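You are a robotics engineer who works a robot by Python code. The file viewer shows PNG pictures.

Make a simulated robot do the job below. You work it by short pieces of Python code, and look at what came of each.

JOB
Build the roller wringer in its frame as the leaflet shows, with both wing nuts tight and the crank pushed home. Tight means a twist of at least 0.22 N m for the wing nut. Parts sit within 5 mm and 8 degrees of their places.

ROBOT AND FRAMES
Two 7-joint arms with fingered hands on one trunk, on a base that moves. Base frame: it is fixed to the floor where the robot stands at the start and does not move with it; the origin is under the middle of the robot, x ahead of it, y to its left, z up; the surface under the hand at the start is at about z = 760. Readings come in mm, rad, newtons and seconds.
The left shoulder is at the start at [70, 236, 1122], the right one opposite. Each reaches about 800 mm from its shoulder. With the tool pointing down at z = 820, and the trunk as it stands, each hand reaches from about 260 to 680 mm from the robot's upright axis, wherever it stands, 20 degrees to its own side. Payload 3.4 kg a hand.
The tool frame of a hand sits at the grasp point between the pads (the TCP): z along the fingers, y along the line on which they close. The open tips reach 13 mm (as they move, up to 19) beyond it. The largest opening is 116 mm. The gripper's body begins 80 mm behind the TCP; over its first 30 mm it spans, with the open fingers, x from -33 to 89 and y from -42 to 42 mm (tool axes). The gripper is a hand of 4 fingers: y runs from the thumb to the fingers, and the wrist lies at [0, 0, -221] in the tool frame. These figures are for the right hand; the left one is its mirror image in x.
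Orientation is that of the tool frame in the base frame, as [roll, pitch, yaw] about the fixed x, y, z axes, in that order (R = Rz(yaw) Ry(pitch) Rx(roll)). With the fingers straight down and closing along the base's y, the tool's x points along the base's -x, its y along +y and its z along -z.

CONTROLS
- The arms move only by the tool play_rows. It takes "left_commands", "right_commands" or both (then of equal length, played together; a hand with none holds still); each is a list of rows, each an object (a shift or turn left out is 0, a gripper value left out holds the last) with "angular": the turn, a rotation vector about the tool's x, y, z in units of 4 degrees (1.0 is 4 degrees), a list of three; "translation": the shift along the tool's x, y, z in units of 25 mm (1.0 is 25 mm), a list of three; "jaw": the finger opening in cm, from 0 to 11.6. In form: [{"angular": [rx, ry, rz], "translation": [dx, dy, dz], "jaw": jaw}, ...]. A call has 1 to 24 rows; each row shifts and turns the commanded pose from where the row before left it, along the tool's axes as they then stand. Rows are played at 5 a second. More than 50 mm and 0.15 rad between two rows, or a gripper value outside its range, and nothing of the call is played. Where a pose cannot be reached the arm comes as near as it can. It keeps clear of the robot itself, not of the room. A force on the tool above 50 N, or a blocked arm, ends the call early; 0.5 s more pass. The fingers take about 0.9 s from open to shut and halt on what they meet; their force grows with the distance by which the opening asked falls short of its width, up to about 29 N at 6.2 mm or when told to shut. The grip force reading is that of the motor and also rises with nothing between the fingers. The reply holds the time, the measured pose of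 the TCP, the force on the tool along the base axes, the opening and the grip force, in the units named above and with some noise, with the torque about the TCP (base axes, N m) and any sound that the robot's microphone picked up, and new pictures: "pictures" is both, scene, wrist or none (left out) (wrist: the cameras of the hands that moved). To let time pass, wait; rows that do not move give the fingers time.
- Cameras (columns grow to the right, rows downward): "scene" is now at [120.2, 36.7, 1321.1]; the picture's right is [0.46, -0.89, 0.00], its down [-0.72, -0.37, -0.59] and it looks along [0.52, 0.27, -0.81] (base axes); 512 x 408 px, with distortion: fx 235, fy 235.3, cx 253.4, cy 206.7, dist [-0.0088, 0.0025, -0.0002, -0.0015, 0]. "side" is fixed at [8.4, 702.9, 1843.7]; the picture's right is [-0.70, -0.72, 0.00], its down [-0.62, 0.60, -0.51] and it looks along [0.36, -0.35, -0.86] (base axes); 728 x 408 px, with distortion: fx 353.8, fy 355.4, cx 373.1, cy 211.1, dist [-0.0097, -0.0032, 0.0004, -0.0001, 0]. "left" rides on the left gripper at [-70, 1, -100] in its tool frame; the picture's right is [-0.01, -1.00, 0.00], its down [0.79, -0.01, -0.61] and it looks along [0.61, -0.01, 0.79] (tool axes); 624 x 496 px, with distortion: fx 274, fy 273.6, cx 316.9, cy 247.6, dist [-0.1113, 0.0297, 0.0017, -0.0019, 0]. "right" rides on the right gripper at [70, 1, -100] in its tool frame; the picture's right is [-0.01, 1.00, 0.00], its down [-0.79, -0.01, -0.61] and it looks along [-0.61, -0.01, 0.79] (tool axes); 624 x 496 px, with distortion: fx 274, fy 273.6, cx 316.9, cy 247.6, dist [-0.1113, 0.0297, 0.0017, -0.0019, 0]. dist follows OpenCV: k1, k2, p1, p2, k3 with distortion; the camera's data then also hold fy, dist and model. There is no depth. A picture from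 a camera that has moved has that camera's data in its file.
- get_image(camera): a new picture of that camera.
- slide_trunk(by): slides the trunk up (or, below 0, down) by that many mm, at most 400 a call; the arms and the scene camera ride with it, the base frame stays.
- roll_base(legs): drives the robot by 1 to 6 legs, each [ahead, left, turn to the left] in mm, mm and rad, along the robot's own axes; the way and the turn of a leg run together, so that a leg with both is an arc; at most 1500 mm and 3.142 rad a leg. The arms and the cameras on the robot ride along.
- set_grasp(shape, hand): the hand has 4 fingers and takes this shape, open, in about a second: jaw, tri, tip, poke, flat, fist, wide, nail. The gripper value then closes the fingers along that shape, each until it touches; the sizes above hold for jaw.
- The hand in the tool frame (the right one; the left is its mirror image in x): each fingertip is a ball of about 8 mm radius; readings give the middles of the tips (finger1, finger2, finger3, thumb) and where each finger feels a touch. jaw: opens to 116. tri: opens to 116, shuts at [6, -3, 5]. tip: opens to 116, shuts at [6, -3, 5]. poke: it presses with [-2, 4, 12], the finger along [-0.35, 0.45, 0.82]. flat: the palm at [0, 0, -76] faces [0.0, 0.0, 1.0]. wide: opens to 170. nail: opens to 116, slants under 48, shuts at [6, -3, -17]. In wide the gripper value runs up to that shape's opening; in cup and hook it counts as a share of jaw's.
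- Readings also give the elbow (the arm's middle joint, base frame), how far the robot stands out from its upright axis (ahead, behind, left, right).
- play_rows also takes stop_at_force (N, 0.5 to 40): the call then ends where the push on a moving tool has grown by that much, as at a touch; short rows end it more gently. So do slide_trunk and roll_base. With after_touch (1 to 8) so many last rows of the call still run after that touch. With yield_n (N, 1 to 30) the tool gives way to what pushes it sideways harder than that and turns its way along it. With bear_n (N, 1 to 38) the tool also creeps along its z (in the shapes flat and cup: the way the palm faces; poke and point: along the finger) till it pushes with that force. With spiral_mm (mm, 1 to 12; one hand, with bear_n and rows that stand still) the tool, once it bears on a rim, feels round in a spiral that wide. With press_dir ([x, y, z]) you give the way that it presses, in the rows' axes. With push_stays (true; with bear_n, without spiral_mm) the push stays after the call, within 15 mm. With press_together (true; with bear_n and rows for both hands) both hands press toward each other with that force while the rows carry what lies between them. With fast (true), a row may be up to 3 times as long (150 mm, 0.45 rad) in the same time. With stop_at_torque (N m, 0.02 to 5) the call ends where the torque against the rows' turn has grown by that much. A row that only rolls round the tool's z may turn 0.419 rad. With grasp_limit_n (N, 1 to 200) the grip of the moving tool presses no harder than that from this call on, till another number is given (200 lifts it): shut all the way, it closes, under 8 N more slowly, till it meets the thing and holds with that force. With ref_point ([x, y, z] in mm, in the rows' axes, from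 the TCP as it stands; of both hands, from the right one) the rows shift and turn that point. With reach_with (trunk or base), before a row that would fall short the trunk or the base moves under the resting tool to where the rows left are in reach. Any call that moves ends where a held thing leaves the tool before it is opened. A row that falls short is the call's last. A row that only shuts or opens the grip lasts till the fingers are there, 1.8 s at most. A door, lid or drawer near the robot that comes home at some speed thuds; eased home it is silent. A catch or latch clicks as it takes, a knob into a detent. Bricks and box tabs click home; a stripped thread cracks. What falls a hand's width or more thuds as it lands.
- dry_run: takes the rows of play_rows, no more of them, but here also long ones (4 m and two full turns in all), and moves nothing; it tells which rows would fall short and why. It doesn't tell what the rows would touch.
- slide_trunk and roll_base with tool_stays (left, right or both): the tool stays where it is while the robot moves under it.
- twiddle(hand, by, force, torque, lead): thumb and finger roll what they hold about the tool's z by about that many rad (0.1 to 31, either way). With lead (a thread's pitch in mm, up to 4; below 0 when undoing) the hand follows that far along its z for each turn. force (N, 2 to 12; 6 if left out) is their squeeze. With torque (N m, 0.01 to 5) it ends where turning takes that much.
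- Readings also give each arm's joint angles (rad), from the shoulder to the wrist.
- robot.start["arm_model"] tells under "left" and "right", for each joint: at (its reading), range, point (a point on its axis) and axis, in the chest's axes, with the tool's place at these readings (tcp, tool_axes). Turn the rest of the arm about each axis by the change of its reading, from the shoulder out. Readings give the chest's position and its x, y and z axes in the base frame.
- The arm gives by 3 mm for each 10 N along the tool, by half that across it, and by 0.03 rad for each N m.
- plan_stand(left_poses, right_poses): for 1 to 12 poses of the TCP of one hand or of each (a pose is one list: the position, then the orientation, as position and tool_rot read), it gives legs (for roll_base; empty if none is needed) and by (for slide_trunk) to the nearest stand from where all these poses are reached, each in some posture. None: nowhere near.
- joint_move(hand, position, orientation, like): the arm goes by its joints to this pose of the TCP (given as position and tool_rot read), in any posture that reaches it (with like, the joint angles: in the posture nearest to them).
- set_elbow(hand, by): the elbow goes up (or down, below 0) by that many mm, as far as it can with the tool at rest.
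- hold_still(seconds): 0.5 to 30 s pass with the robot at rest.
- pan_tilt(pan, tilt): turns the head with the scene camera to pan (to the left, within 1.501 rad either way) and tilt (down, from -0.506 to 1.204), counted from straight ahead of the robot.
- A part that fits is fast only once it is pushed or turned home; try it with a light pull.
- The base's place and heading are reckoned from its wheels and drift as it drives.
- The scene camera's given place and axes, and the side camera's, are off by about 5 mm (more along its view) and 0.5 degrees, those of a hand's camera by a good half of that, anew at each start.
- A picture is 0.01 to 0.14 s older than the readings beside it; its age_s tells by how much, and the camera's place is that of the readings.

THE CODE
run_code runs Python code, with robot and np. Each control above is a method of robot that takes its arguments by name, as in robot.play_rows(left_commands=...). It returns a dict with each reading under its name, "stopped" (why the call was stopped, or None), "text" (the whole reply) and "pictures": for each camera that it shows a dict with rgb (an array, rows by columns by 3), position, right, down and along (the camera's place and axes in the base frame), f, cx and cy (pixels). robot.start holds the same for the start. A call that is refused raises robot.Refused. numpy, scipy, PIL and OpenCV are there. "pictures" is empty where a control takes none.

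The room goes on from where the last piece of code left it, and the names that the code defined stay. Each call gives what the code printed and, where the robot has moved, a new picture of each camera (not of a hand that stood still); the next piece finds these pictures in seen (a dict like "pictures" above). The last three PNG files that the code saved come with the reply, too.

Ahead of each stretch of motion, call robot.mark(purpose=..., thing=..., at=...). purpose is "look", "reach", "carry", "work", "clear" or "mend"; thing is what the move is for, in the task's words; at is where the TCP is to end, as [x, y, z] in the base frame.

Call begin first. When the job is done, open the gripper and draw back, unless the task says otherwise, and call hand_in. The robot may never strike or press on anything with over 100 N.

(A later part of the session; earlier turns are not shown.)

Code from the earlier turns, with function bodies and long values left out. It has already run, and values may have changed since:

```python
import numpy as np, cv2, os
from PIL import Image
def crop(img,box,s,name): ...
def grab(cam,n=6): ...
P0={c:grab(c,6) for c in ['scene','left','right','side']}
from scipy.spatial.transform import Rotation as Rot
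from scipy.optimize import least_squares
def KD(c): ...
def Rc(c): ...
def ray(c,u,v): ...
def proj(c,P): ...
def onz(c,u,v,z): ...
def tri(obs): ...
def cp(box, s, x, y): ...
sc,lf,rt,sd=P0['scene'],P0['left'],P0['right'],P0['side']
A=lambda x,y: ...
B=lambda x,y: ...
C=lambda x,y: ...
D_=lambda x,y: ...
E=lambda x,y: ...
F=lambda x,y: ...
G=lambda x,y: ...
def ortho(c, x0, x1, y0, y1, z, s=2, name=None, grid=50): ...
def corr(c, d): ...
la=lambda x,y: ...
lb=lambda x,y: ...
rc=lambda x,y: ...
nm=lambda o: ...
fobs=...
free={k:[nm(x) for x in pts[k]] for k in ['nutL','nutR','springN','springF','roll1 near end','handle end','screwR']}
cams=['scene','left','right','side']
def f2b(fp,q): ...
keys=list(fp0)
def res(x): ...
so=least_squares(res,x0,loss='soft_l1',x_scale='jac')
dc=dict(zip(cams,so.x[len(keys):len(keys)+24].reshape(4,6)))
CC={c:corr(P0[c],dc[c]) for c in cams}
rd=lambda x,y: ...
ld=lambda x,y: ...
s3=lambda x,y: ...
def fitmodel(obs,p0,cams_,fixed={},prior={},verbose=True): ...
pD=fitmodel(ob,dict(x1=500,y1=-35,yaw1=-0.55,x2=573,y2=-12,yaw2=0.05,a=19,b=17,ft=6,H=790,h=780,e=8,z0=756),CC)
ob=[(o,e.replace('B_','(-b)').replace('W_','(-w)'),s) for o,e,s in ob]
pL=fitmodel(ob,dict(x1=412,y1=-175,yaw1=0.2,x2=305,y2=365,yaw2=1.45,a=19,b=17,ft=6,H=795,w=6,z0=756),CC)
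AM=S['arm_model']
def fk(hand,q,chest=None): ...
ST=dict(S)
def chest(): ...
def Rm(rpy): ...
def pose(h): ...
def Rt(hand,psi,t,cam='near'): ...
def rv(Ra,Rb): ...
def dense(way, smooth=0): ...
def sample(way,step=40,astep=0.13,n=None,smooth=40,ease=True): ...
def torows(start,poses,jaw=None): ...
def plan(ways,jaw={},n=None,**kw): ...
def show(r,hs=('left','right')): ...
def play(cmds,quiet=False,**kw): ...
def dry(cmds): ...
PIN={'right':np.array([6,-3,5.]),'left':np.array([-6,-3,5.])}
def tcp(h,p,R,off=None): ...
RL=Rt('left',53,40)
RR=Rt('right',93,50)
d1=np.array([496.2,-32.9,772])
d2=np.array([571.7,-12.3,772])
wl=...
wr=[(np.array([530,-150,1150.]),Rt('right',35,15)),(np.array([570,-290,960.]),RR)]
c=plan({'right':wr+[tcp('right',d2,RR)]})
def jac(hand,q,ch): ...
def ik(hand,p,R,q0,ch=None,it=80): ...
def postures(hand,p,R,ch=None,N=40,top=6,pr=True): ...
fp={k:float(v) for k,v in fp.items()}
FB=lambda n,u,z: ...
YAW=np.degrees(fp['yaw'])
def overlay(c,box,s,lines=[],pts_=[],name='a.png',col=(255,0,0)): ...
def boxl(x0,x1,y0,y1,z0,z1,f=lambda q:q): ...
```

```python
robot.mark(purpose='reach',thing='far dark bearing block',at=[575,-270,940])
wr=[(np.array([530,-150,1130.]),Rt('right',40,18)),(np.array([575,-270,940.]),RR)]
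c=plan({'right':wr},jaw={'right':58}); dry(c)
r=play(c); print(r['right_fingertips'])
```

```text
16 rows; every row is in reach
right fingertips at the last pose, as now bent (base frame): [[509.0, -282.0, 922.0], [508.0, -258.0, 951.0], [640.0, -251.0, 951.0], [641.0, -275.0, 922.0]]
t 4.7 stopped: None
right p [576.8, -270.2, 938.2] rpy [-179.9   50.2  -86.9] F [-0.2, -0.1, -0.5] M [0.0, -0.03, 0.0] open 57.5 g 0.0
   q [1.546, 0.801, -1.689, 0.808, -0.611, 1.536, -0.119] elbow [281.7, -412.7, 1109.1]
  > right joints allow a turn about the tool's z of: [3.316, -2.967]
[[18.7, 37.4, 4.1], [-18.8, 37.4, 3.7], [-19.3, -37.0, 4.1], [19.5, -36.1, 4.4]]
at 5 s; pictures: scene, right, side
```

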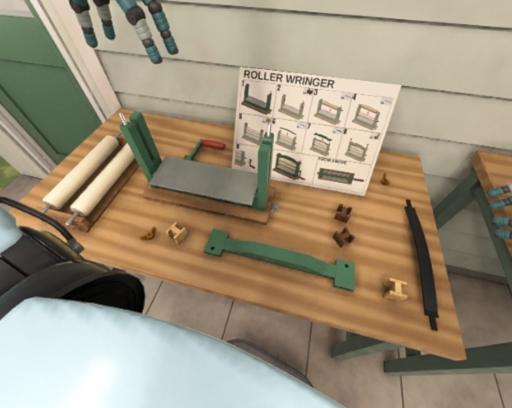

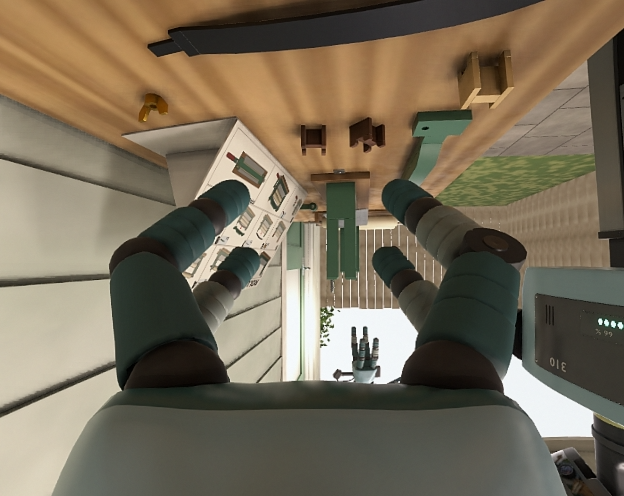

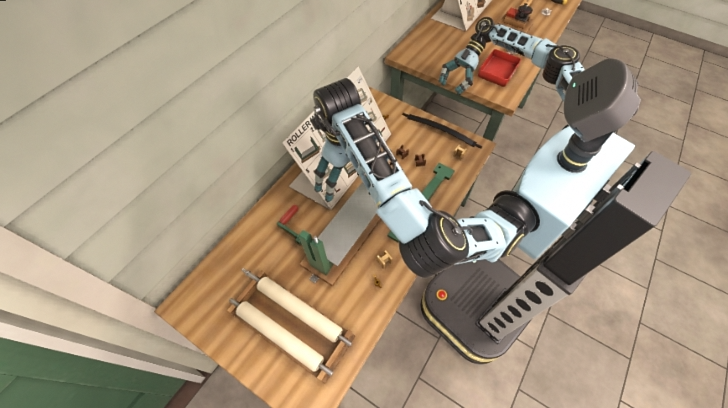

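```python
R1=grab('right',4)
def flipcrop(img,box,s,name):
    x0,y0,x1,y1=box
    Image.fromarray(img[y0:y1,x0:x1]).resize((int((x1-x0)*s),int((y1-y0)*s)),Image.LANCZOS).rotate(180).save(name)
crop(R1['rgb'],(290,100,400,165),12,'a.png')
flipcrop(R1['rgb'],(120,0,260,140),8,'b.png')
crop(R1['rgb'],(295,165,400,390),6,'c.png')
print({k:v for k,v in R1.items() if k!='rgb'})
```

```text
{'position': array([ 583.2, -391. ,  949.9]), 'right': array([-1.  , -0.05,  0.01]), 'down': array([0.01, 0.04, 1.  ]), 'along': array([-0.05,  1.  , -0.04]), 'f': 274.0, 'cx': 316.9, 'cy': 247.6, 'fy': 273.6, 'dist': array([-0.11,  0.03,  0.  , -0.  ,  0.  ]), 'model': 'radial', 'age_s': 0.034}
at 5 s; pictures: a.png, b.png, c.png
```

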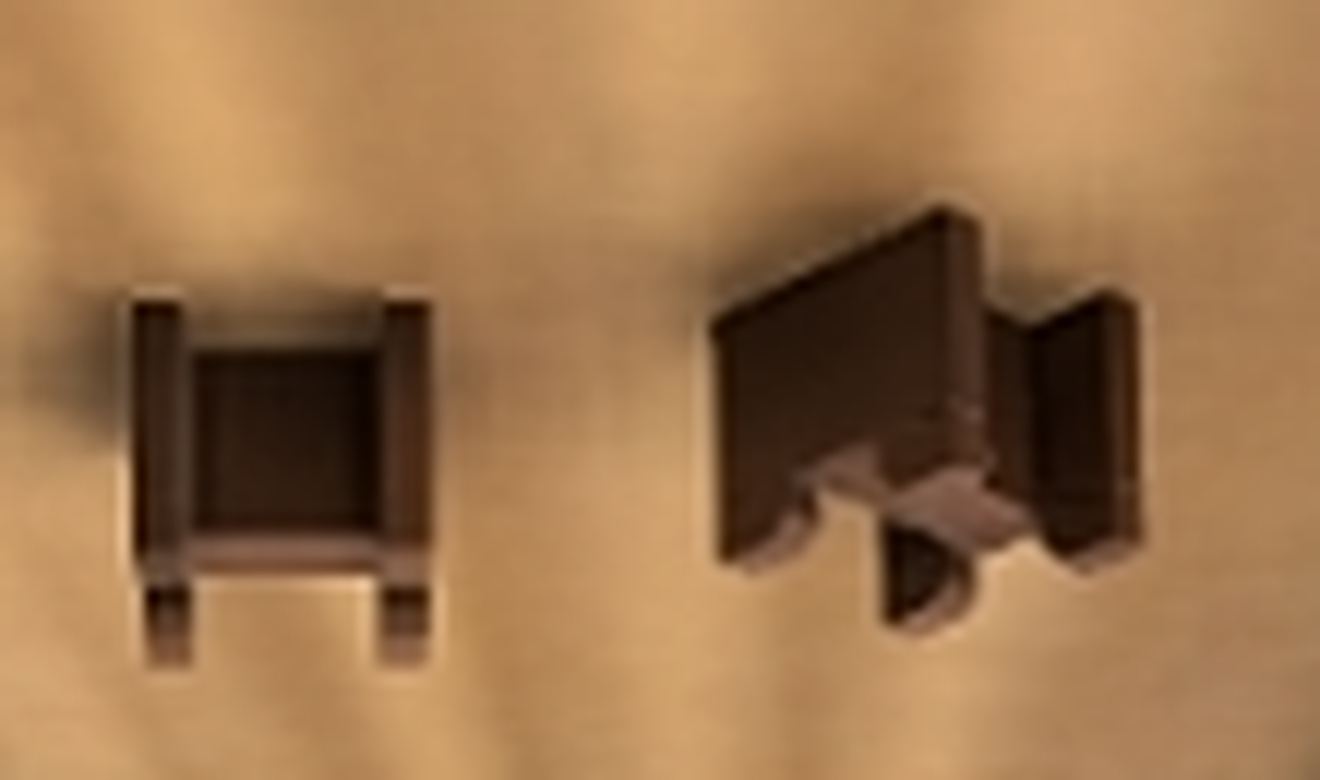

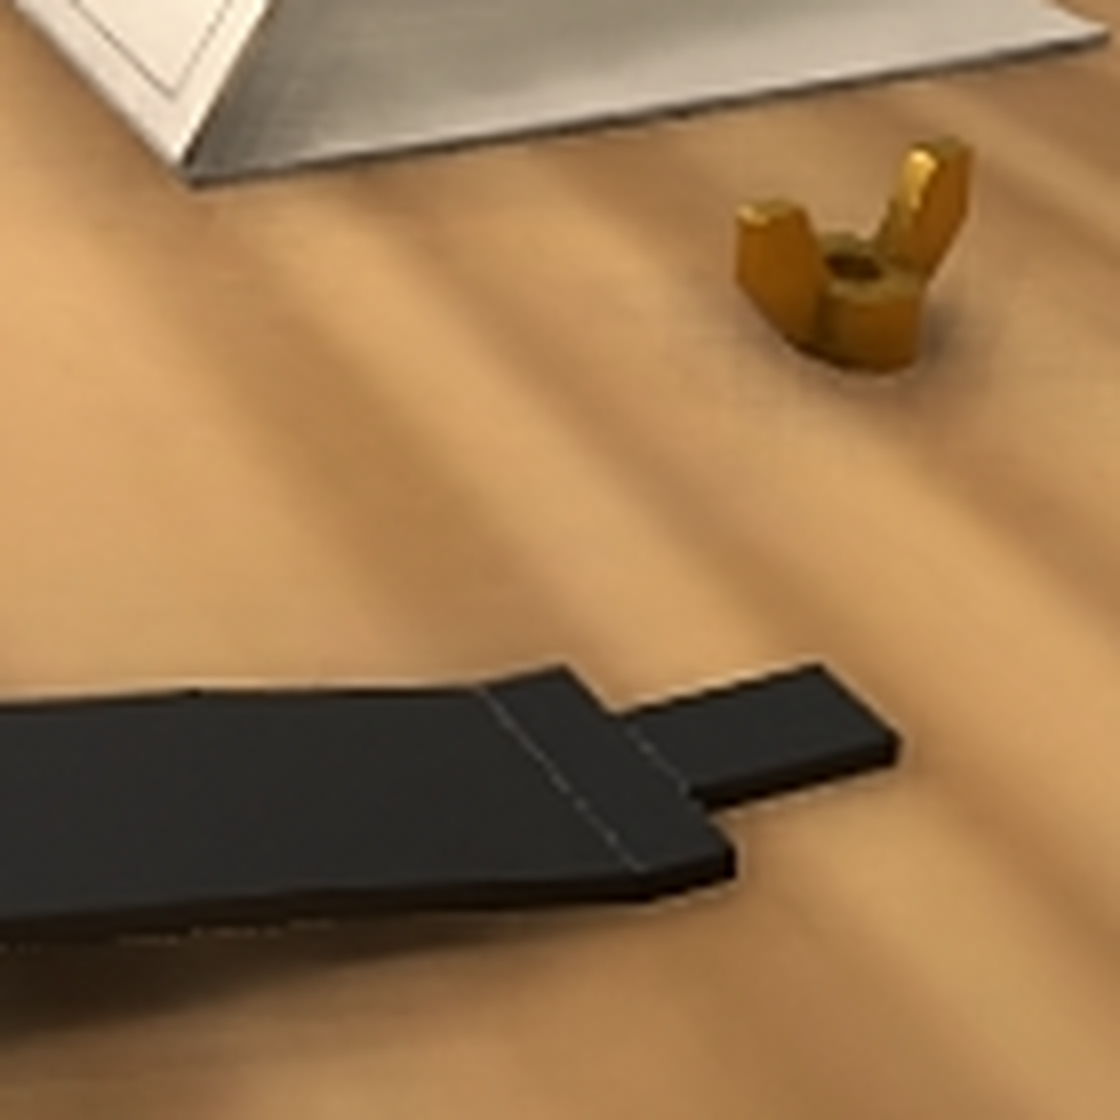

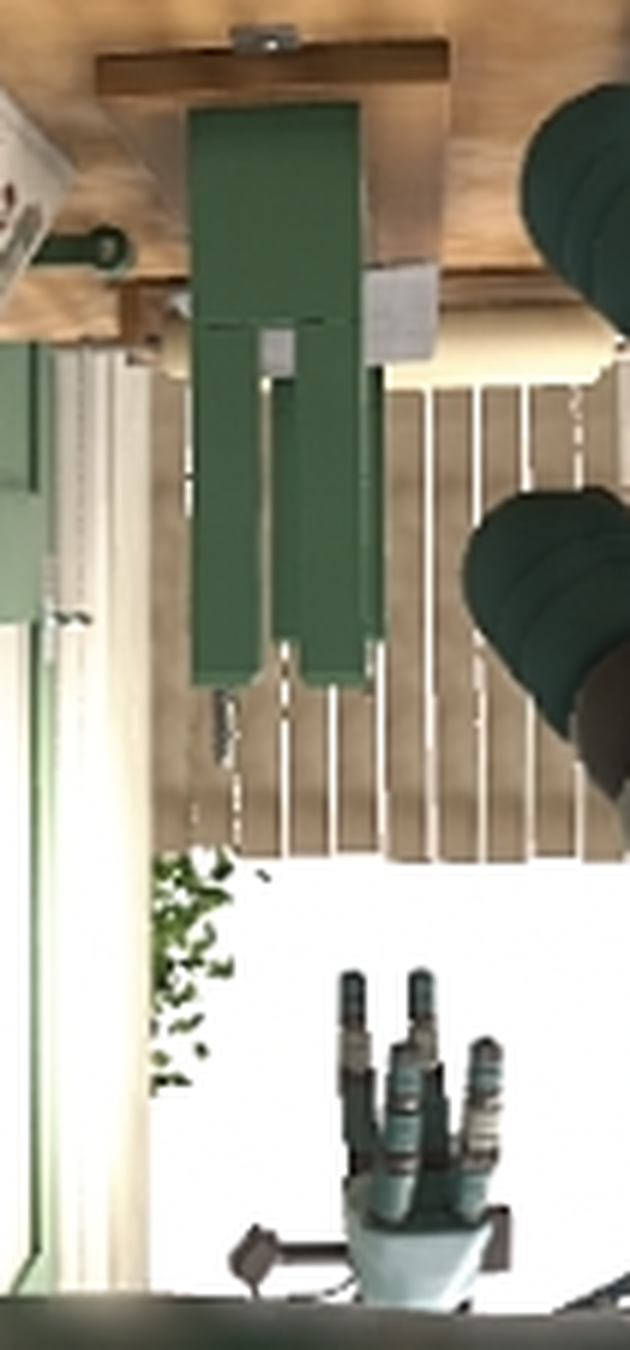

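```python
PICS={c:(c,P0[c],0) for c in cams}   # key -> (camera name, picture, stand)
PICS['R1']=('right',R1,0)
PAR={}; PRI={}; OBS=[]
def addobj(g,x,y,yaw,**dims):
    PAR.update({g+'.x':x,g+'.y':y,g+'.yaw':yaw})
addobj('F',fp['cx'],fp['cy'],fp['yaw'])
PAR.update({k:fp[k] for k in ['U','t','W','s','ch','cv','zt','zs','zb','ns','zst','pn','pu','pz0']}); PAR.update(pn1=46,pz1=838)
for o,e in fobs: OBS.append((o,'F',e.replace('pn,pu,pz1','pn1,pu,pz1'),0.4))
for k,p in zip(free,so.x[len(keys)+24:].reshape(-1,3)):
    kk=k.replace(' ','_'); PAR.update({kk+'_x':p[0],kk+'_y':p[1],kk+'_z':p[2]})
    for o in free[k]: OBS.append((o,None,f'{kk}_x,{kk}_y,{kk}_z',0.5))
addobj('D1',pD['x1'],pD['y1'],pD['yaw1']); addobj('D2',pD['x2'],pD['y2'],pD['yaw2']); addobj('L1',pL['x1'],pL['y1'],pL['yaw1']); addobj('L2',pL['x2'],pL['y2'],pL['yaw2'])
PAR.update(a=17.5,b=17.5,ft=5.5,H=786,h=778,e=7,z0=756.5,w=6,HL=792)
for o,e,s_ in ob: OBS.append((o,'L'+s_,e.replace('H','HL'),0.5))
obD=[(lb(1160,405),'-a,b,H','1'),(lb(1197,375),'-a+ft,b,H','1'),(lb(1230,540),'-a,-b,H','1'),(lb(1262,512),'-a+ft,-b,H','1'),(lb(1390,205),'a,b,H','1'),(lb(1350,237),'a-ft,b,H','1'),
(lb(1450,352),'a,-b,H','1'),(lb(1412,388),'a-ft,-b,H','1'),(lb(1037,405),'-a,b,z0','1'),(lb(1103,535),'-a,-b,z0','1'),(lb(1202,262),'a-ft,b,z0','1'),
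(rd(1235,265),'-a,b,H','1'),(rd(1203,315),'-a+ft,b,H','1'),(rd(1020,90),'-a,-b,H','1'),(rd(990,135),'-a+ft,-b,H','1'),(rd(1075,515),'a,b,H','1'),(rd(1105,470),'a-ft,b,H','1'),(rd(852,345),'a,-b,H','1'),(rd(882,305),'a-ft,-b,H','1'),
(rd(1068,775),'-a,-b,H','2'),(rd(1335,765),'-a,b,H','2'),(rd(1093,1035),'a,-b,H','2'),(rd(1347,1018),'a,b,H','2'),(rd(1080,733),'-a,-b,z0','2'),(rd(1330,718),'-a,b,z0','2')]
for o,e,s_ in obD: OBS.append((o,'D'+s_,e,0.5))
def ck(key,org,s): return lambda x,y:(key,)+cp(org,s,x,y)
k1=ck('R1',(290,100),12)
for xy,e in [((135,300),'a,-b,z0'),((183,300),'a-ft,-b,z0'),((385,300),'-a+ft,-b,z0'),((432,300),'-a,-b,z0'),((147,667),'a,b,H'),((192,667),'a-ft,b,H'),((382,665),'-a+ft,b,H'),((427,665),'-a,b,H'),((137,553),'a,-b,H'),((432,550),'-a,-b,H'),((285,350),'0,-w,z0'),((285,535),'0,-w,h'),((285,573),'0,w,h')]: OBS.append((k1(*xy),'D2',e,0.4))
for xy,e in [((943,205),'a,-b,z0'),((978,222),'a-ft,-b,z0'),((713,322),'a,b,z0'),((722,562),'a,b,H'),((1110,288),'-a+ft,-b,z0'),((1140,303),'-a,-b,z0'),((1143,543),'-a,-b,H'),((945,465),'a,-b,H'),((885,628),'-a+ft,b,H')]: OBS.append((k1(*xy),'D1',e,0.4))
k2=ck('R1',(295,165),6)
for xy,e in [((188,108),'W,-U-t,zb'),((360,102),'-W,-U-t,zb'),((258,328),'s,-U-t,zs'),((296,328),'-s,-U-t,zs'),((192,686),'W,-U-t+ch,zt'),((364,686),'-W,-U-t+ch,zt'),((224,767),'ns,-U,zst')]: OBS.append((k2(*xy),'F',e,0.4))
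k3=lambda x,y:('R1',)+cp((120,0),8,1119-x,1119-y)
OBS.append((k3(853,265),None,'nutR_x,nutR_y,nutR_z',0.5)); OBS.append((k3(862,700),None,'springF_x,springF_y,springF_z',0.7))
for c in cams:
    for i in range(6):
        PAR[f'{c}{i}']=float(dc[c][i]); PRI[f'{c}{i}']=(0,((2,0.004) if c in('left','right') else (4,0.007))[i//3])
STAND={0:None}
def camfix(key,p=None):
    p=p or PAR; cn,pic,st=PICS[key]
    d=np.array([p[f'{cn}{i}'] for i in range(6)])
    if f'{key}~0' in p: d=d+np.array([p[f'{key}~{i}'] for i in range(6)])
    c=corr(pic,d)
    if st and cn!='side':   # reckoned -> true frame
        yw=p[f'S{st}.yaw']; Rz=Rot.from_euler('z',yw).as_matrix(); o=np.array([463.,366.,0])
        c['position']=Rz@(c['position']-o)+o+[p[f'S{st}.x'],p[f'S{st}.y'],0]
        for k in('right','down','along'): c[k]=Rz@c[k]
    return c
def addpic(key,cn,pic,st=0):
    PICS[key]=(cn,pic,st)
    if cn in('left','right'):
        for i in range(6): PAR.setdefault(f'{key}~{i}',0.); PRI[f'{key}~{i}']=(0,(0.4,0.0012)[i//3])
for k in ['left','right','R1']: addpic(k,PICS[k][0],PICS[k][1])
_code={}
def solve(only=None,verbose=True,obs=None):
    obs=obs or OBS
    ks=[k for k in PAR if only is None or any(k==o or (o[-1] in '.~' and k.startswith(o)) for o in only)]
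    bypic={}
    for i,o in enumerate(obs): bypic.setdefault(o[0][0],[]).append(i)
    for o in obs:
        if o[2] not in _code: _code[o[2]]=compile(o[2],'e','eval')
    UV=np.array([o[0][1:] for o in obs]); SG=np.array([o[3] for o in obs])[:,None]
    def rs(x):
        p=dict(PAR); p.update(zip(ks,x)); Q=np.array([eval(_code[o[2]],{'np':np},p) for o in obs],float)
        g=np.array([(p[o[1]+'.x'],p[o[1]+'.y'],p[o[1]+'.yaw']) if o[1] else (0,0,0) for o in obs]); c,s=np.cos(g[:,2]),np.sin(g[:,2])
        Pw=np.stack([g[:,0]+c*Q[:,0]-s*Q[:,1],g[:,1]+s*Q[:,0]+c*Q[:,1],Q[:,2]],1); E=np.zeros_like(UV)
        for key,idx in bypic.items(): E[idx]=proj(camfix(key,p),Pw[idx])-UV[idx]
        return np.r_[(E/SG).ravel(),[(p[k]-m)/s for k,(m,s) in PRI.items() if k in ks]]
    so=least_squares(rs,[PAR[k] for k in ks],loss='soft_l1',x_scale='jac',max_nfev=40)
    PAR.update(zip(ks,map(float,so.x))); E=rs(so.x)[:2*len(obs)].reshape(-1,2)*SG
    if verbose:
        print({k:round(PAR[k],3 if 'yaw' in k else 1) for k in ks if '~' not in k and not k[:-1] in cams})
        for c in cams: print(c,np.array([PAR[f'{c}{i}'] for i in range(3)]),np.degrees([PAR[f'{c}{i}'] for i in range(3,6)]))
        for key,idx in bypic.items(): print(key,'rms %.2f'%np.sqrt((E[idx]**2).mean()),[(obs[i][1],obs[i][2],E[i].round(1).tolist()) for i in idx if np.abs(E[i]).max()>1.5])
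    return E
solve();
```

```text
{'F.x': 461.4, 'F.y': 364.8, 'F.yaw': 0.224, 'U': 165.3, 't': 11.3, 'W': 31.6, 's': 7.3, 'ch': 2.8, 'cv': 4.6, 'zt': 992.3, 'zs': 862.5, 'zb': 780.8, 'ns': 20.7, 'zst': 1020.8, 'pn': 59.4, 'pu': 145.6, 'pz0': 835.2, 'pn1': 44.0, 'pz1': 843.9, 'nutL_x': 266.3, 'nutL_y': 426.8, 'nutL_z': 770.8, 'nutR_x': 754.4, 'nutR_y': -96.8, 'nutR_z': 773.3, 'springN_x': 370.8, 'springN_y': -263.9, 'springN_z': 763.6, 'springF_x': 715.9, 'springF_y': -171.8, 'springF_z': 765.8, 'roll1_near_end_x': 182.4, 'roll1_near_end_y': 615.8, 'roll1_near_end_z': 801.0, 'handle_end_x': 662.3, 'handle_end_y': 437.3, 'handle_end_z': 775.3, 'screwR_x': 505.2, 'screwR_y': 167.3, 'screwR_z': 765.7, 'barholeR_x': 419.9, 'barholeR_y': -59.0, 'barholeR_z': 775.3, 'barcornerFR_x': 437.2, 'barcornerFR_y': -75.4, 'barcornerFR_z': 774.6, 'barcornerFRi_x': 426.4, 'barcornerFRi_y': -32.9, 'barcornerFRi_z': 774.0, 'barcornerNRi_x': 361.8, 'barcornerNRi_y': -46.7, 'barcornerNRi_z': 775.1, 'barcornerNR_x': 371.8, 'barcornerNR_y': -88.2, 'barcornerNR_z': 775.9, 'D1.x': 492.6, 'D1.y': -31.2, 'D1.yaw': -0.638, 'D2.x': 566.9, 'D2.y': -11.1, 'D2.yaw': 0.046, 'L1.x': 410.7, 'L1.y': -169.0, 'L1.yaw': 0.186, 'L2.x': 301.4, 'L2.y': 358.4, 'L2.yaw': 1.446, 'a': 17.2, 'b': 17.5, 'ft': 5.5, 'H': 792.7, 'h': 785.7, 'e': -57.6, 'z0': 762.3, 'w': 5.9, 'HL': 797.6}
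scene [-0.01  1.98  2.84] [ 0.34 -0.34 -0.22]
left [0.57 0.29 0.85] [-0.31 -0.02  0.13]
right [ 1.52  0.36 -2.19] [ 0.13  0.02 -0.14]
side [ 0.64 -3.61  0.11] [ 0.08  0.19 -0.2 ]
left rms 0.45 [('F', '-s,U-t,zs', [0.1, 1.5])]
right rms 0.38 []
scene rms 0.33 []
side rms 0.27 []
R1 rms 0.24 []
at 5 s; pictures: none, as the robot has not moved
```

```python
PIN={'right':np.array([19,0.5,4.2]),'left':np.array([-19,0.5,4.2])}
def OB(g,a,b,z): return f2b(dict(cx=PAR[g+'.x'],cy=PAR[g+'.y'],yaw=PAR[g+'.yaw']),[a,b,z])
FB=lambda n,u,z: OB('F',n,u,z)
RL=Rt('left',np.degrees(PAR['D1.yaw'])+90,38)
d1=OB('D1',0,0,777.5)
qD,e,P_=ik('left',*tcp('left',d1,RL),[1.3,-0.2,-1.75,1.03,1.0,-1.66,0.66]); print(qD,e,P_[3],P_[5])
pm,Rmid=np.array([420,40,1095.]),Rt('left',75,25)
postures('left',pm,Rmid,top=10)
for q0 in ([1.6,0.0,-1.6,1.3,1.2,-1.7,0.6],[1.9,0.2,-1.9,1.3,1.5,-1.7,0.6]):
    qm,e,P_=ik('left',pm,Rmid,q0); print('mid',qm,e,P_[3],P_[5])
    qs=np.array(ST['left_joint angles'])
    for s in np.linspace(0,1,9):
        p,R,P_=fk('left',qs+(qm-qs)*s,chest()); print('   ',p.round(),P_[3].round(),P_[5].round())
```

```text
[ 1.33 -0.23 -1.81  1.06  0.95 -1.74  0.72] 8.566680125983209e-05 [ 321.48  145.86 1051.88] [ 418.37 -130.45  966.95]
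  margin 0.37 [ 2.58 -0.03 -2.16  1.47 -0.77  1.64 -2.35] elbow [ 229.  201. 1343.]
  margin 0.23 [ 2.4   0.06 -1.95  1.47  2.17 -1.78  0.91] elbow [ 263.  223. 1316.]
  margin 0.00 [ 2.13  0.12 -1.64  1.47 -1.24  2.01 -2.11] elbow [ 305.  239. 1264.]
  margin 0.00 [ 2.13  0.12 -1.64  1.47 -1.24  2.01 -2.11] elbow [ 305.  239. 1264.]
mid [ 2.13  0.12 -1.64  1.47  1.9  -2.01  1.03] 0.00041208884917096284 [ 304.96  238.87 1264.01] [ 395.78  -50.44 1295.63]
    [ 400.  402. 1177.] [ 116.  443. 1294.] [ 400.  402. 1398.]
    [ 371.  461. 1140.] [  80.  484. 1234.] [ 358.  510. 1356.]
    [ 371.  464. 1082.] [  81.  506. 1164.] [ 357.  560. 1281.]
    [ 399.  414. 1038.] [ 120.  504. 1105.] [ 401.  544. 1216.]
    [ 434.  327. 1024.] [ 184.  480. 1077.] [ 466.  466. 1193.]
    [ 452.  226. 1038.] [ 253.  437. 1087.] [ 512.  343. 1216.]
    [ 447.  135. 1061.] [ 304.  379. 1132.] [ 512.  198. 1263.]
    [ 430.   71. 1079.] [ 323.  311. 1198.] [ 465.   60. 1297.]
    [ 420.   40. 1095.] [ 305.  239. 1264.] [ 396.  -50. 1296.]
mid [ 2.13  0.12 -1.64  1.47  1.9  -2.01  1.03] 0.00045573127521497865 [ 304.96  238.87 1264.  ] [ 395.78  -50.44 1295.63]
    [ 400.  402. 1177.] [ 116.  443. 1294.] [ 400.  402. 1398.]
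    [ 371.  461. 1140.] [  80.  484. 1234.] [ 358.  510. 1356.]
    [ 371.  464. 1082.] [  81.  506. 1164.] [ 357.  560. 1281.]
    [ 399.  414. 1038.] [ 120.  504. 1105.] [ 401.  544. 1216.]
    [ 434.  327. 1024.] [ 184.  480. 1077.] [ 466.  466. 1193.]
    [ 452.  226. 1038.] [ 253.  437. 1087.] [ 512.  343. 1216.]
    [ 447.  135. 1061.] [ 304.  379. 1132.] [ 512.  198. 1263.]
    [ 430.   71. 1079.] [ 323.  311. 1198.] [ 465.   60. 1297.]
    [ 420.   40. 1095.] [ 305.  239. 1264.] [ 396.  -50. 1296.]
at 5 s; pictures: none, as the robot has not moved
```

```python
from scipy.spatial import cKDTree
def boxpts(n0,n1,u0,u1,z0,z1,d=5,g='F'):
    ax=[np.linspace(a,b,max(2,int(abs(b-a)/d)+1)) for a,b in((n0,n1),(u0,u1),(z0,z1))]
    G_=np.stack(np.meshgrid(*ax,indexing='ij'),-1); m=np.zeros(G_.shape[:3],bool); m[[0,-1]]=1;m[:,[0,-1]]=1;m[:,:,[0,-1]]=1
    return f2b(dict(cx=PAR[g+'.x'],cy=PAR[g+'.y'],yaw=PAR[g+'.yaw']),G_[m])
def toF(P):
    P=np.asarray(P,float); c,s=np.cos(PAR['F.yaw']),np.sin(PAR['F.yaw']); dx=P[...,0]-PAR['F.x']; dy=P[...,1]-PAR['F.y']
    return np.stack([c*dx+s*dy,-s*dx+c*dy,P[...,2]],-1)
ENV={}
U_=PAR['U']
ENV['postL']=np.r_[boxpts(-32,32,U_-11.5,U_+11.5,780,992.5,3),boxpts(-24,-17,U_-3.5,U_+3.5,992,1021,3)]
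ENV['postR']=np.r_[boxpts(-32,32,-U_-11.5,-U_+11.5,780,992.5,3),boxpts(17,24,-U_-3.5,-U_+3.5,992,1021,3)]
ENV['plate']=np.r_[boxpts(-60,45,-146,146,830,844),boxpts(-66,66,-196,196,762,781)]
lc=[np.array(p,float) for p in([572,358,762],[668,-50,762],[813,-17,1026],[717,391,1026])]
ss=np.linspace(0,1,70)[:,None,None]; tt=np.linspace(0,1,55)[None,:,None]
ENV['leaflet']=((lc[0]*(1-ss)+lc[1]*ss)*(1-tt)+(lc[3]*(1-ss)+lc[2]*ss)*tt).reshape(-1,3)
ENV['table']=boxpts(-283,300,-632,500,761,762,6)
ENV['rack']=boxpts(-190,135,275,425,762,824,8)
ENV['L1']=boxpts(-17.5,17.5,-17.5,17.5,762,798,4,'L1');ENV['L2']=boxpts(-17.5,17.5,-17.5,17.5,762,798,4,'L2')
ENV['D1']=boxpts(-17.5,17.5,-17.5,17.5,762,793,4,'D1');ENV['D2']=boxpts(-17.5,17.5,-17.5,17.5,762,793,4,'D2')
ENV['bar']=np.r_[boxpts(-168,-138,-400,-80,762,790),boxpts(-187,-119,-428,-383,762,776),boxpts(-187,-119,-97,-52,762,776)]
ENV['spring']=boxpts(-228,132,-602,-572,762,786)
TREES={}
def trees():
    for k in list(TREES):
        if k not in ENV: del TREES[k]
    for k,v in ENV.items(): TREES[k]=cKDTree(v)
trees()
def handsph(h,p,R,op=58):
    m=1 if h=='right' else -1; y=op/2+8; L=[]
    for x in(-19,19):
        for sy in(-1,1): L+=[(x,sy*y,4,8.5),(x,sy*(y+3),-10,9),(x,sy*(y+7),-24,10),(x,sy*(y+9),-38,12),(x,sy*(0.5*y+21),-56,12),(x,sy*30,-72,13)]
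    for x in(-16,16):
        for yy in(-25,0,25): L+=[(x,yy,-93,17.5),(x,yy,-112,17.5)]
    L+=[(76*m,0,-107,16),(48*m,0,-107,8),(-42*m,0,-112,12),(-42*m,0,-128,12),(0,0,-145,40),(0,0,-180,44),(0,0,-221,56)]
    L=np.array(L,float); return p+L[:,:3]@R.T,L[:,3]
def armsph(P_):
    s=np.linspace(0,1,7)[:,None]
    return np.r_[P_[3]+(P_[5]-P_[3])*s,P_[1]+(P_[3]-P_[1])*s],np.r_[[66,58,52,50,50,50,56],[60]*7]
def clear(C_,r_,skip=(),T2=None):
    if T2 is not None: C_=T2(C_)
    out={}
    for k,t in TREES.items():
        if k in skip: continue
        d=t.query(C_)[0]-r_; out[k]=d.min()
    return out
def worst(outs,n=4):
    m={k:min(o[k] for o in outs) for k in outs[0]}
    return [(k,round(float(v))) for k,v in sorted(m.items(),key=lambda a:a[1])[:n]]
def jpath(h,qa,qb,op=116,n=14,**kw):
    outs=[]
    for s in np.linspace(0,1,n):
        p,R,P_=fk(h,qa+(qb-qa)*s,chest()); a,b=handsph(h,p,R,op); c,d=armsph(P_); outs.append(clear(np.r_[a,c],np.r_[b,d],**kw))
    return worst(outs)
qs=np.array(ST['left_joint angles'])
for pm,psi,t in [((330,60,950),70,20),((330,60,1050),80,10),((380,40,1000),70,20),((350,100,1100),90,0),((330,130,1120),100,0),((440,-20,900),58,30),((380,0,950),60,25)]:
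    for q0 in ([1.6,0.0,-1.6,1.3,1.2,-1.7,0.6],[2.1,0.2,-2.2,1.3,1.9,-1.5,0.6]):
        qm,e,P_=ik('left',np.array(pm,float),Rt('left',psi,t),q0)
        print(pm,psi,t,qm,round(e,4),P_[3].round(),jpath('left',qs,qm))
```

```text
(330, 60, 950) 70 20 [ 1.59  0.31 -1.46  2.09  1.59 -2.01  1.42] 0.0004 [ 339.  290. 1128.] [('postR', -2), ('postL', 6), ('plate', 59), ('L2', 132)]
(330, 60, 950) 70 20 [ 2.31  0.19 -2.01  2.09  2.03 -1.38  1.27] 0.0001 [ 281.  260. 1296.] [('postR', -2), ('postL', 32), ('plate', 127), ('bar', 141)]
(330, 60, 1050) 80 10 [ 1.77  0.39 -1.26  2.    1.89 -2.01  1.5 ] 0.0004 [ 327.  314. 1180.] [('postR', 12), ('postL', 33), ('plate', 135), ('L2', 200)]
(330, 60, 1050) 80 10 [ 2.45  0.39 -1.9   2.    2.28 -1.5   1.21] 0.0 [ 245.  312. 1318.] [('postL', 55), ('postR', 56), ('plate', 179), ('leaflet', 226)]
(380, 40, 1000) 70 20 [ 1.74  0.24 -1.45  1.83  1.66 -2.01  1.23] 0.0005 [ 338.  271. 1170.] [('postR', -10), ('postL', 0), ('plate', 84), ('table', 166)]
(380, 40, 1000) 70 20 [ 2.32  0.15 -1.97  1.83  2.1  -1.51  1.07] 0.0 [ 279.  250. 1300.] [('postR', 5), ('postL', 22), ('plate', 132), ('leaflet', 183)]
(350, 100, 1100) 90 0 [ 1.78  0.6  -1.12  1.96  1.98 -2.01  1.49] 0.0005 [ 303.  367. 1183.] [('postL', 50), ('postR', 61), ('plate', 171), ('rack', 223)]
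(350, 100, 1100) 90 0 [ 2.52  0.63 -1.93  1.96  2.35 -1.55  1.18] 0.0 [ 216.  373. 1308.] [('postL', 61), ('postR', 74), ('plate', 195), ('leaflet', 241)]
(330, 130, 1120) 100 0 [ 1.88  0.72 -1.14  2.02  2.1  -2.01  1.65] 0.0005 [ 279.  395. 1200.] [('postL', 67), ('postR', 92), ('plate', 195), ('rack', 236)]
(330, 130, 1120) 100 0 [ 2.63  0.74 -1.95  2.02  2.4  -1.61  1.32] 0.0 [ 188.  398. 1308.] [('postL', 71), ('postR', 101), ('plate', 208), ('rack', 260)]
(440, -20, 900) 58 30 [ 1.55 -0.07 -1.64  1.47  1.26 -1.93  0.93] 0.0 [ 341.  187. 1114.] [('postR', -42), ('postL', -11), ('plate', -7), ('table', 49)]
(440, -20, 900) 58 30 [ 2.06 -0.23 -2.12  1.47  1.85 -1.45  0.94] 0.0 [ 308.  148. 1230.] [('postR', -9), ('postL', -4), ('plate', 30), ('D1', 87)]
(380, 0, 950) 60 25 [ 1.63  0.07 -1.52  1.76  1.46 -2.01  1.14] 0.0004 [ 345.  223. 1138.] [('postR', -11), ('postL', -8), ('plate', 34), ('table', 116)]
(380, 0, 950) 60 25 [ 2.23 -0.05 -1.99  1.76  1.98 -1.46  1.06] 0.0 [ 293.  193. 1277.] [('postR', -9), ('postL', 16), ('plate', 102), ('bar', 141)]
at 5 s; pictures: none, as the robot has not moved
```

```python
def rpy(R): return Rot.from_matrix(R).as_euler('xyz').tolist()
pm,Rmid=np.array([335,55,1050.]),Rt('left',78,12)
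qm,e,P_=ik('left',pm,Rmid,[2.45,0.39,-1.9,2.0,2.28,-1.5,1.21]); print(qm,e,jpath('left',qs,qm))
def simrows(h,way,op=58,q=None,**kw):
    q=np.array(ST[h+'_joint angles'] if q is None else q); outs=[]; em=0
    for p,R in sample([pose(h)]+way,step=15,astep=0.06,ease=False):
        q,e,P_=ik(h,p,R,q,it=20); em=max(em,e); a,b=handsph(h,p,R,op); c,d=armsph(P_); outs.append(clear(np.r_[a,c],np.r_[b,d],**kw))
    print(h,'sim: ikerr %.3f'%em,worst(outs,5),'q',q,'elbow',P_[3].round())
robot.mark(purpose='reach',thing='near dark bearing block',at=tcp('left',d1,RL)[0].round().tolist())
r=robot.joint_move(hand='left',position=pm.tolist(),orientation=rpy(Rmid),like=qm.tolist()); ST.update(r); show(r,['left'])
wl=[tcp('left',d1-RL[:,2]*55+[0,0,8],RL)]
simrows('left',wl)
c=plan({'left':wl},jaw={'left':54}); rr=dry(c)
if 'every row' in rr['text']: r=play(c); print(r['left_fingertips'])
```

```text
[ 2.45  0.34 -1.89  1.96  2.27 -1.52  1.18] 3.358468958083498e-06 [('postL', 52), ('postR', 53), ('plate', 177), ('leaflet', 222)]
t 9.2 stopped: None
left p [337.0, 54.6, 1049.6] rpy [179.9 -12.   78.1] F [0.4, 0.1, 0.6] M [0.02, 0.01, 0.02] open 115.9 g 0.0
   q [2.407, 0.351, -1.857, 1.967, 2.241, -1.546, 1.215] elbow [254.9, 305.8, 1311.2]
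left sim: ikerr 0.029 [('D1', 35), ('bar', 41), ('table', 59), ('D2', 64), ('L1', 67)] q [ 1.77 -0.4  -2.18  1.12  1.61 -1.53  0.84] elbow [ 313.  105. 1154.]
8 rows; every row is in reach
left fingertips at the last pose, as now bent (base frame): [[523.0, -97.0, 828.0], [541.0, -73.0, 852.0], [435.0, 6.0, 852.0], [417.0, -18.0, 829.0]]
t 11.8 stopped: None
left p [477.7, -48.0, 842.0] rpy [-179.9  -38.3   53.3] F [0.1, -0.3, 0.7] M [-0.02, -0.02, 0.01] open 53.3 g 0.1
   q [1.679, -0.374, -2.077, 1.119, 1.454, -1.621, 0.843] elbow [315.2, 111.7, 1133.3]
  > left joints allow a turn about the tool's z of: [3.84, -2.094]
[[-18.9, 34.0, 3.5], [19.3, 35.0, 4.5], [19.3, -33.6, 4.6], [-18.7, -34.7, 3.6]]
at 12 s; pictures: scene, left, side
```

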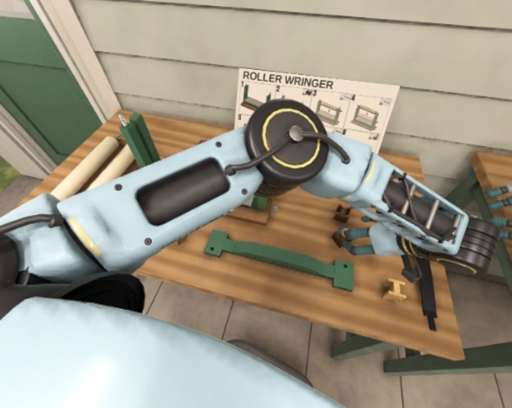

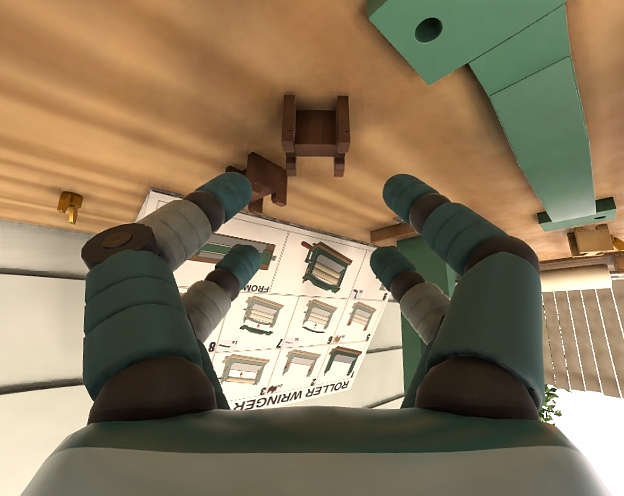

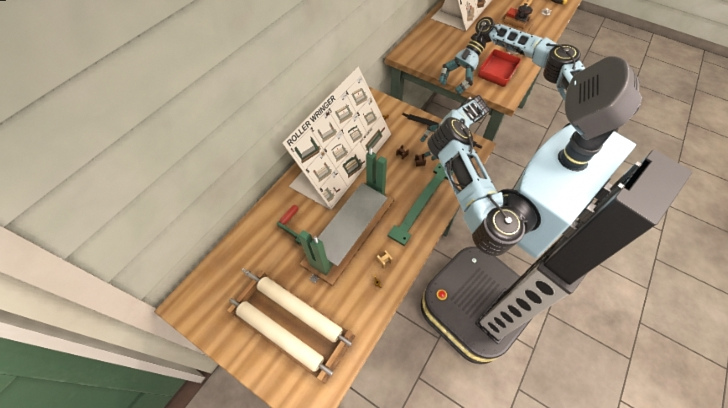

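```python
L1p=grab('left',4); addpic('Lp1','left',L1p)
crop(L1p['rgb'],(265,80,365,190),11,'a.png')
flipcrop(L1p['rgb'],(190,220,400,415),7,'b.png')
crop(L1p['rgb'],(350,0,624,260),5,'c.png')
```

```text
at 12 s; pictures: a.png, b.png, c.png
```

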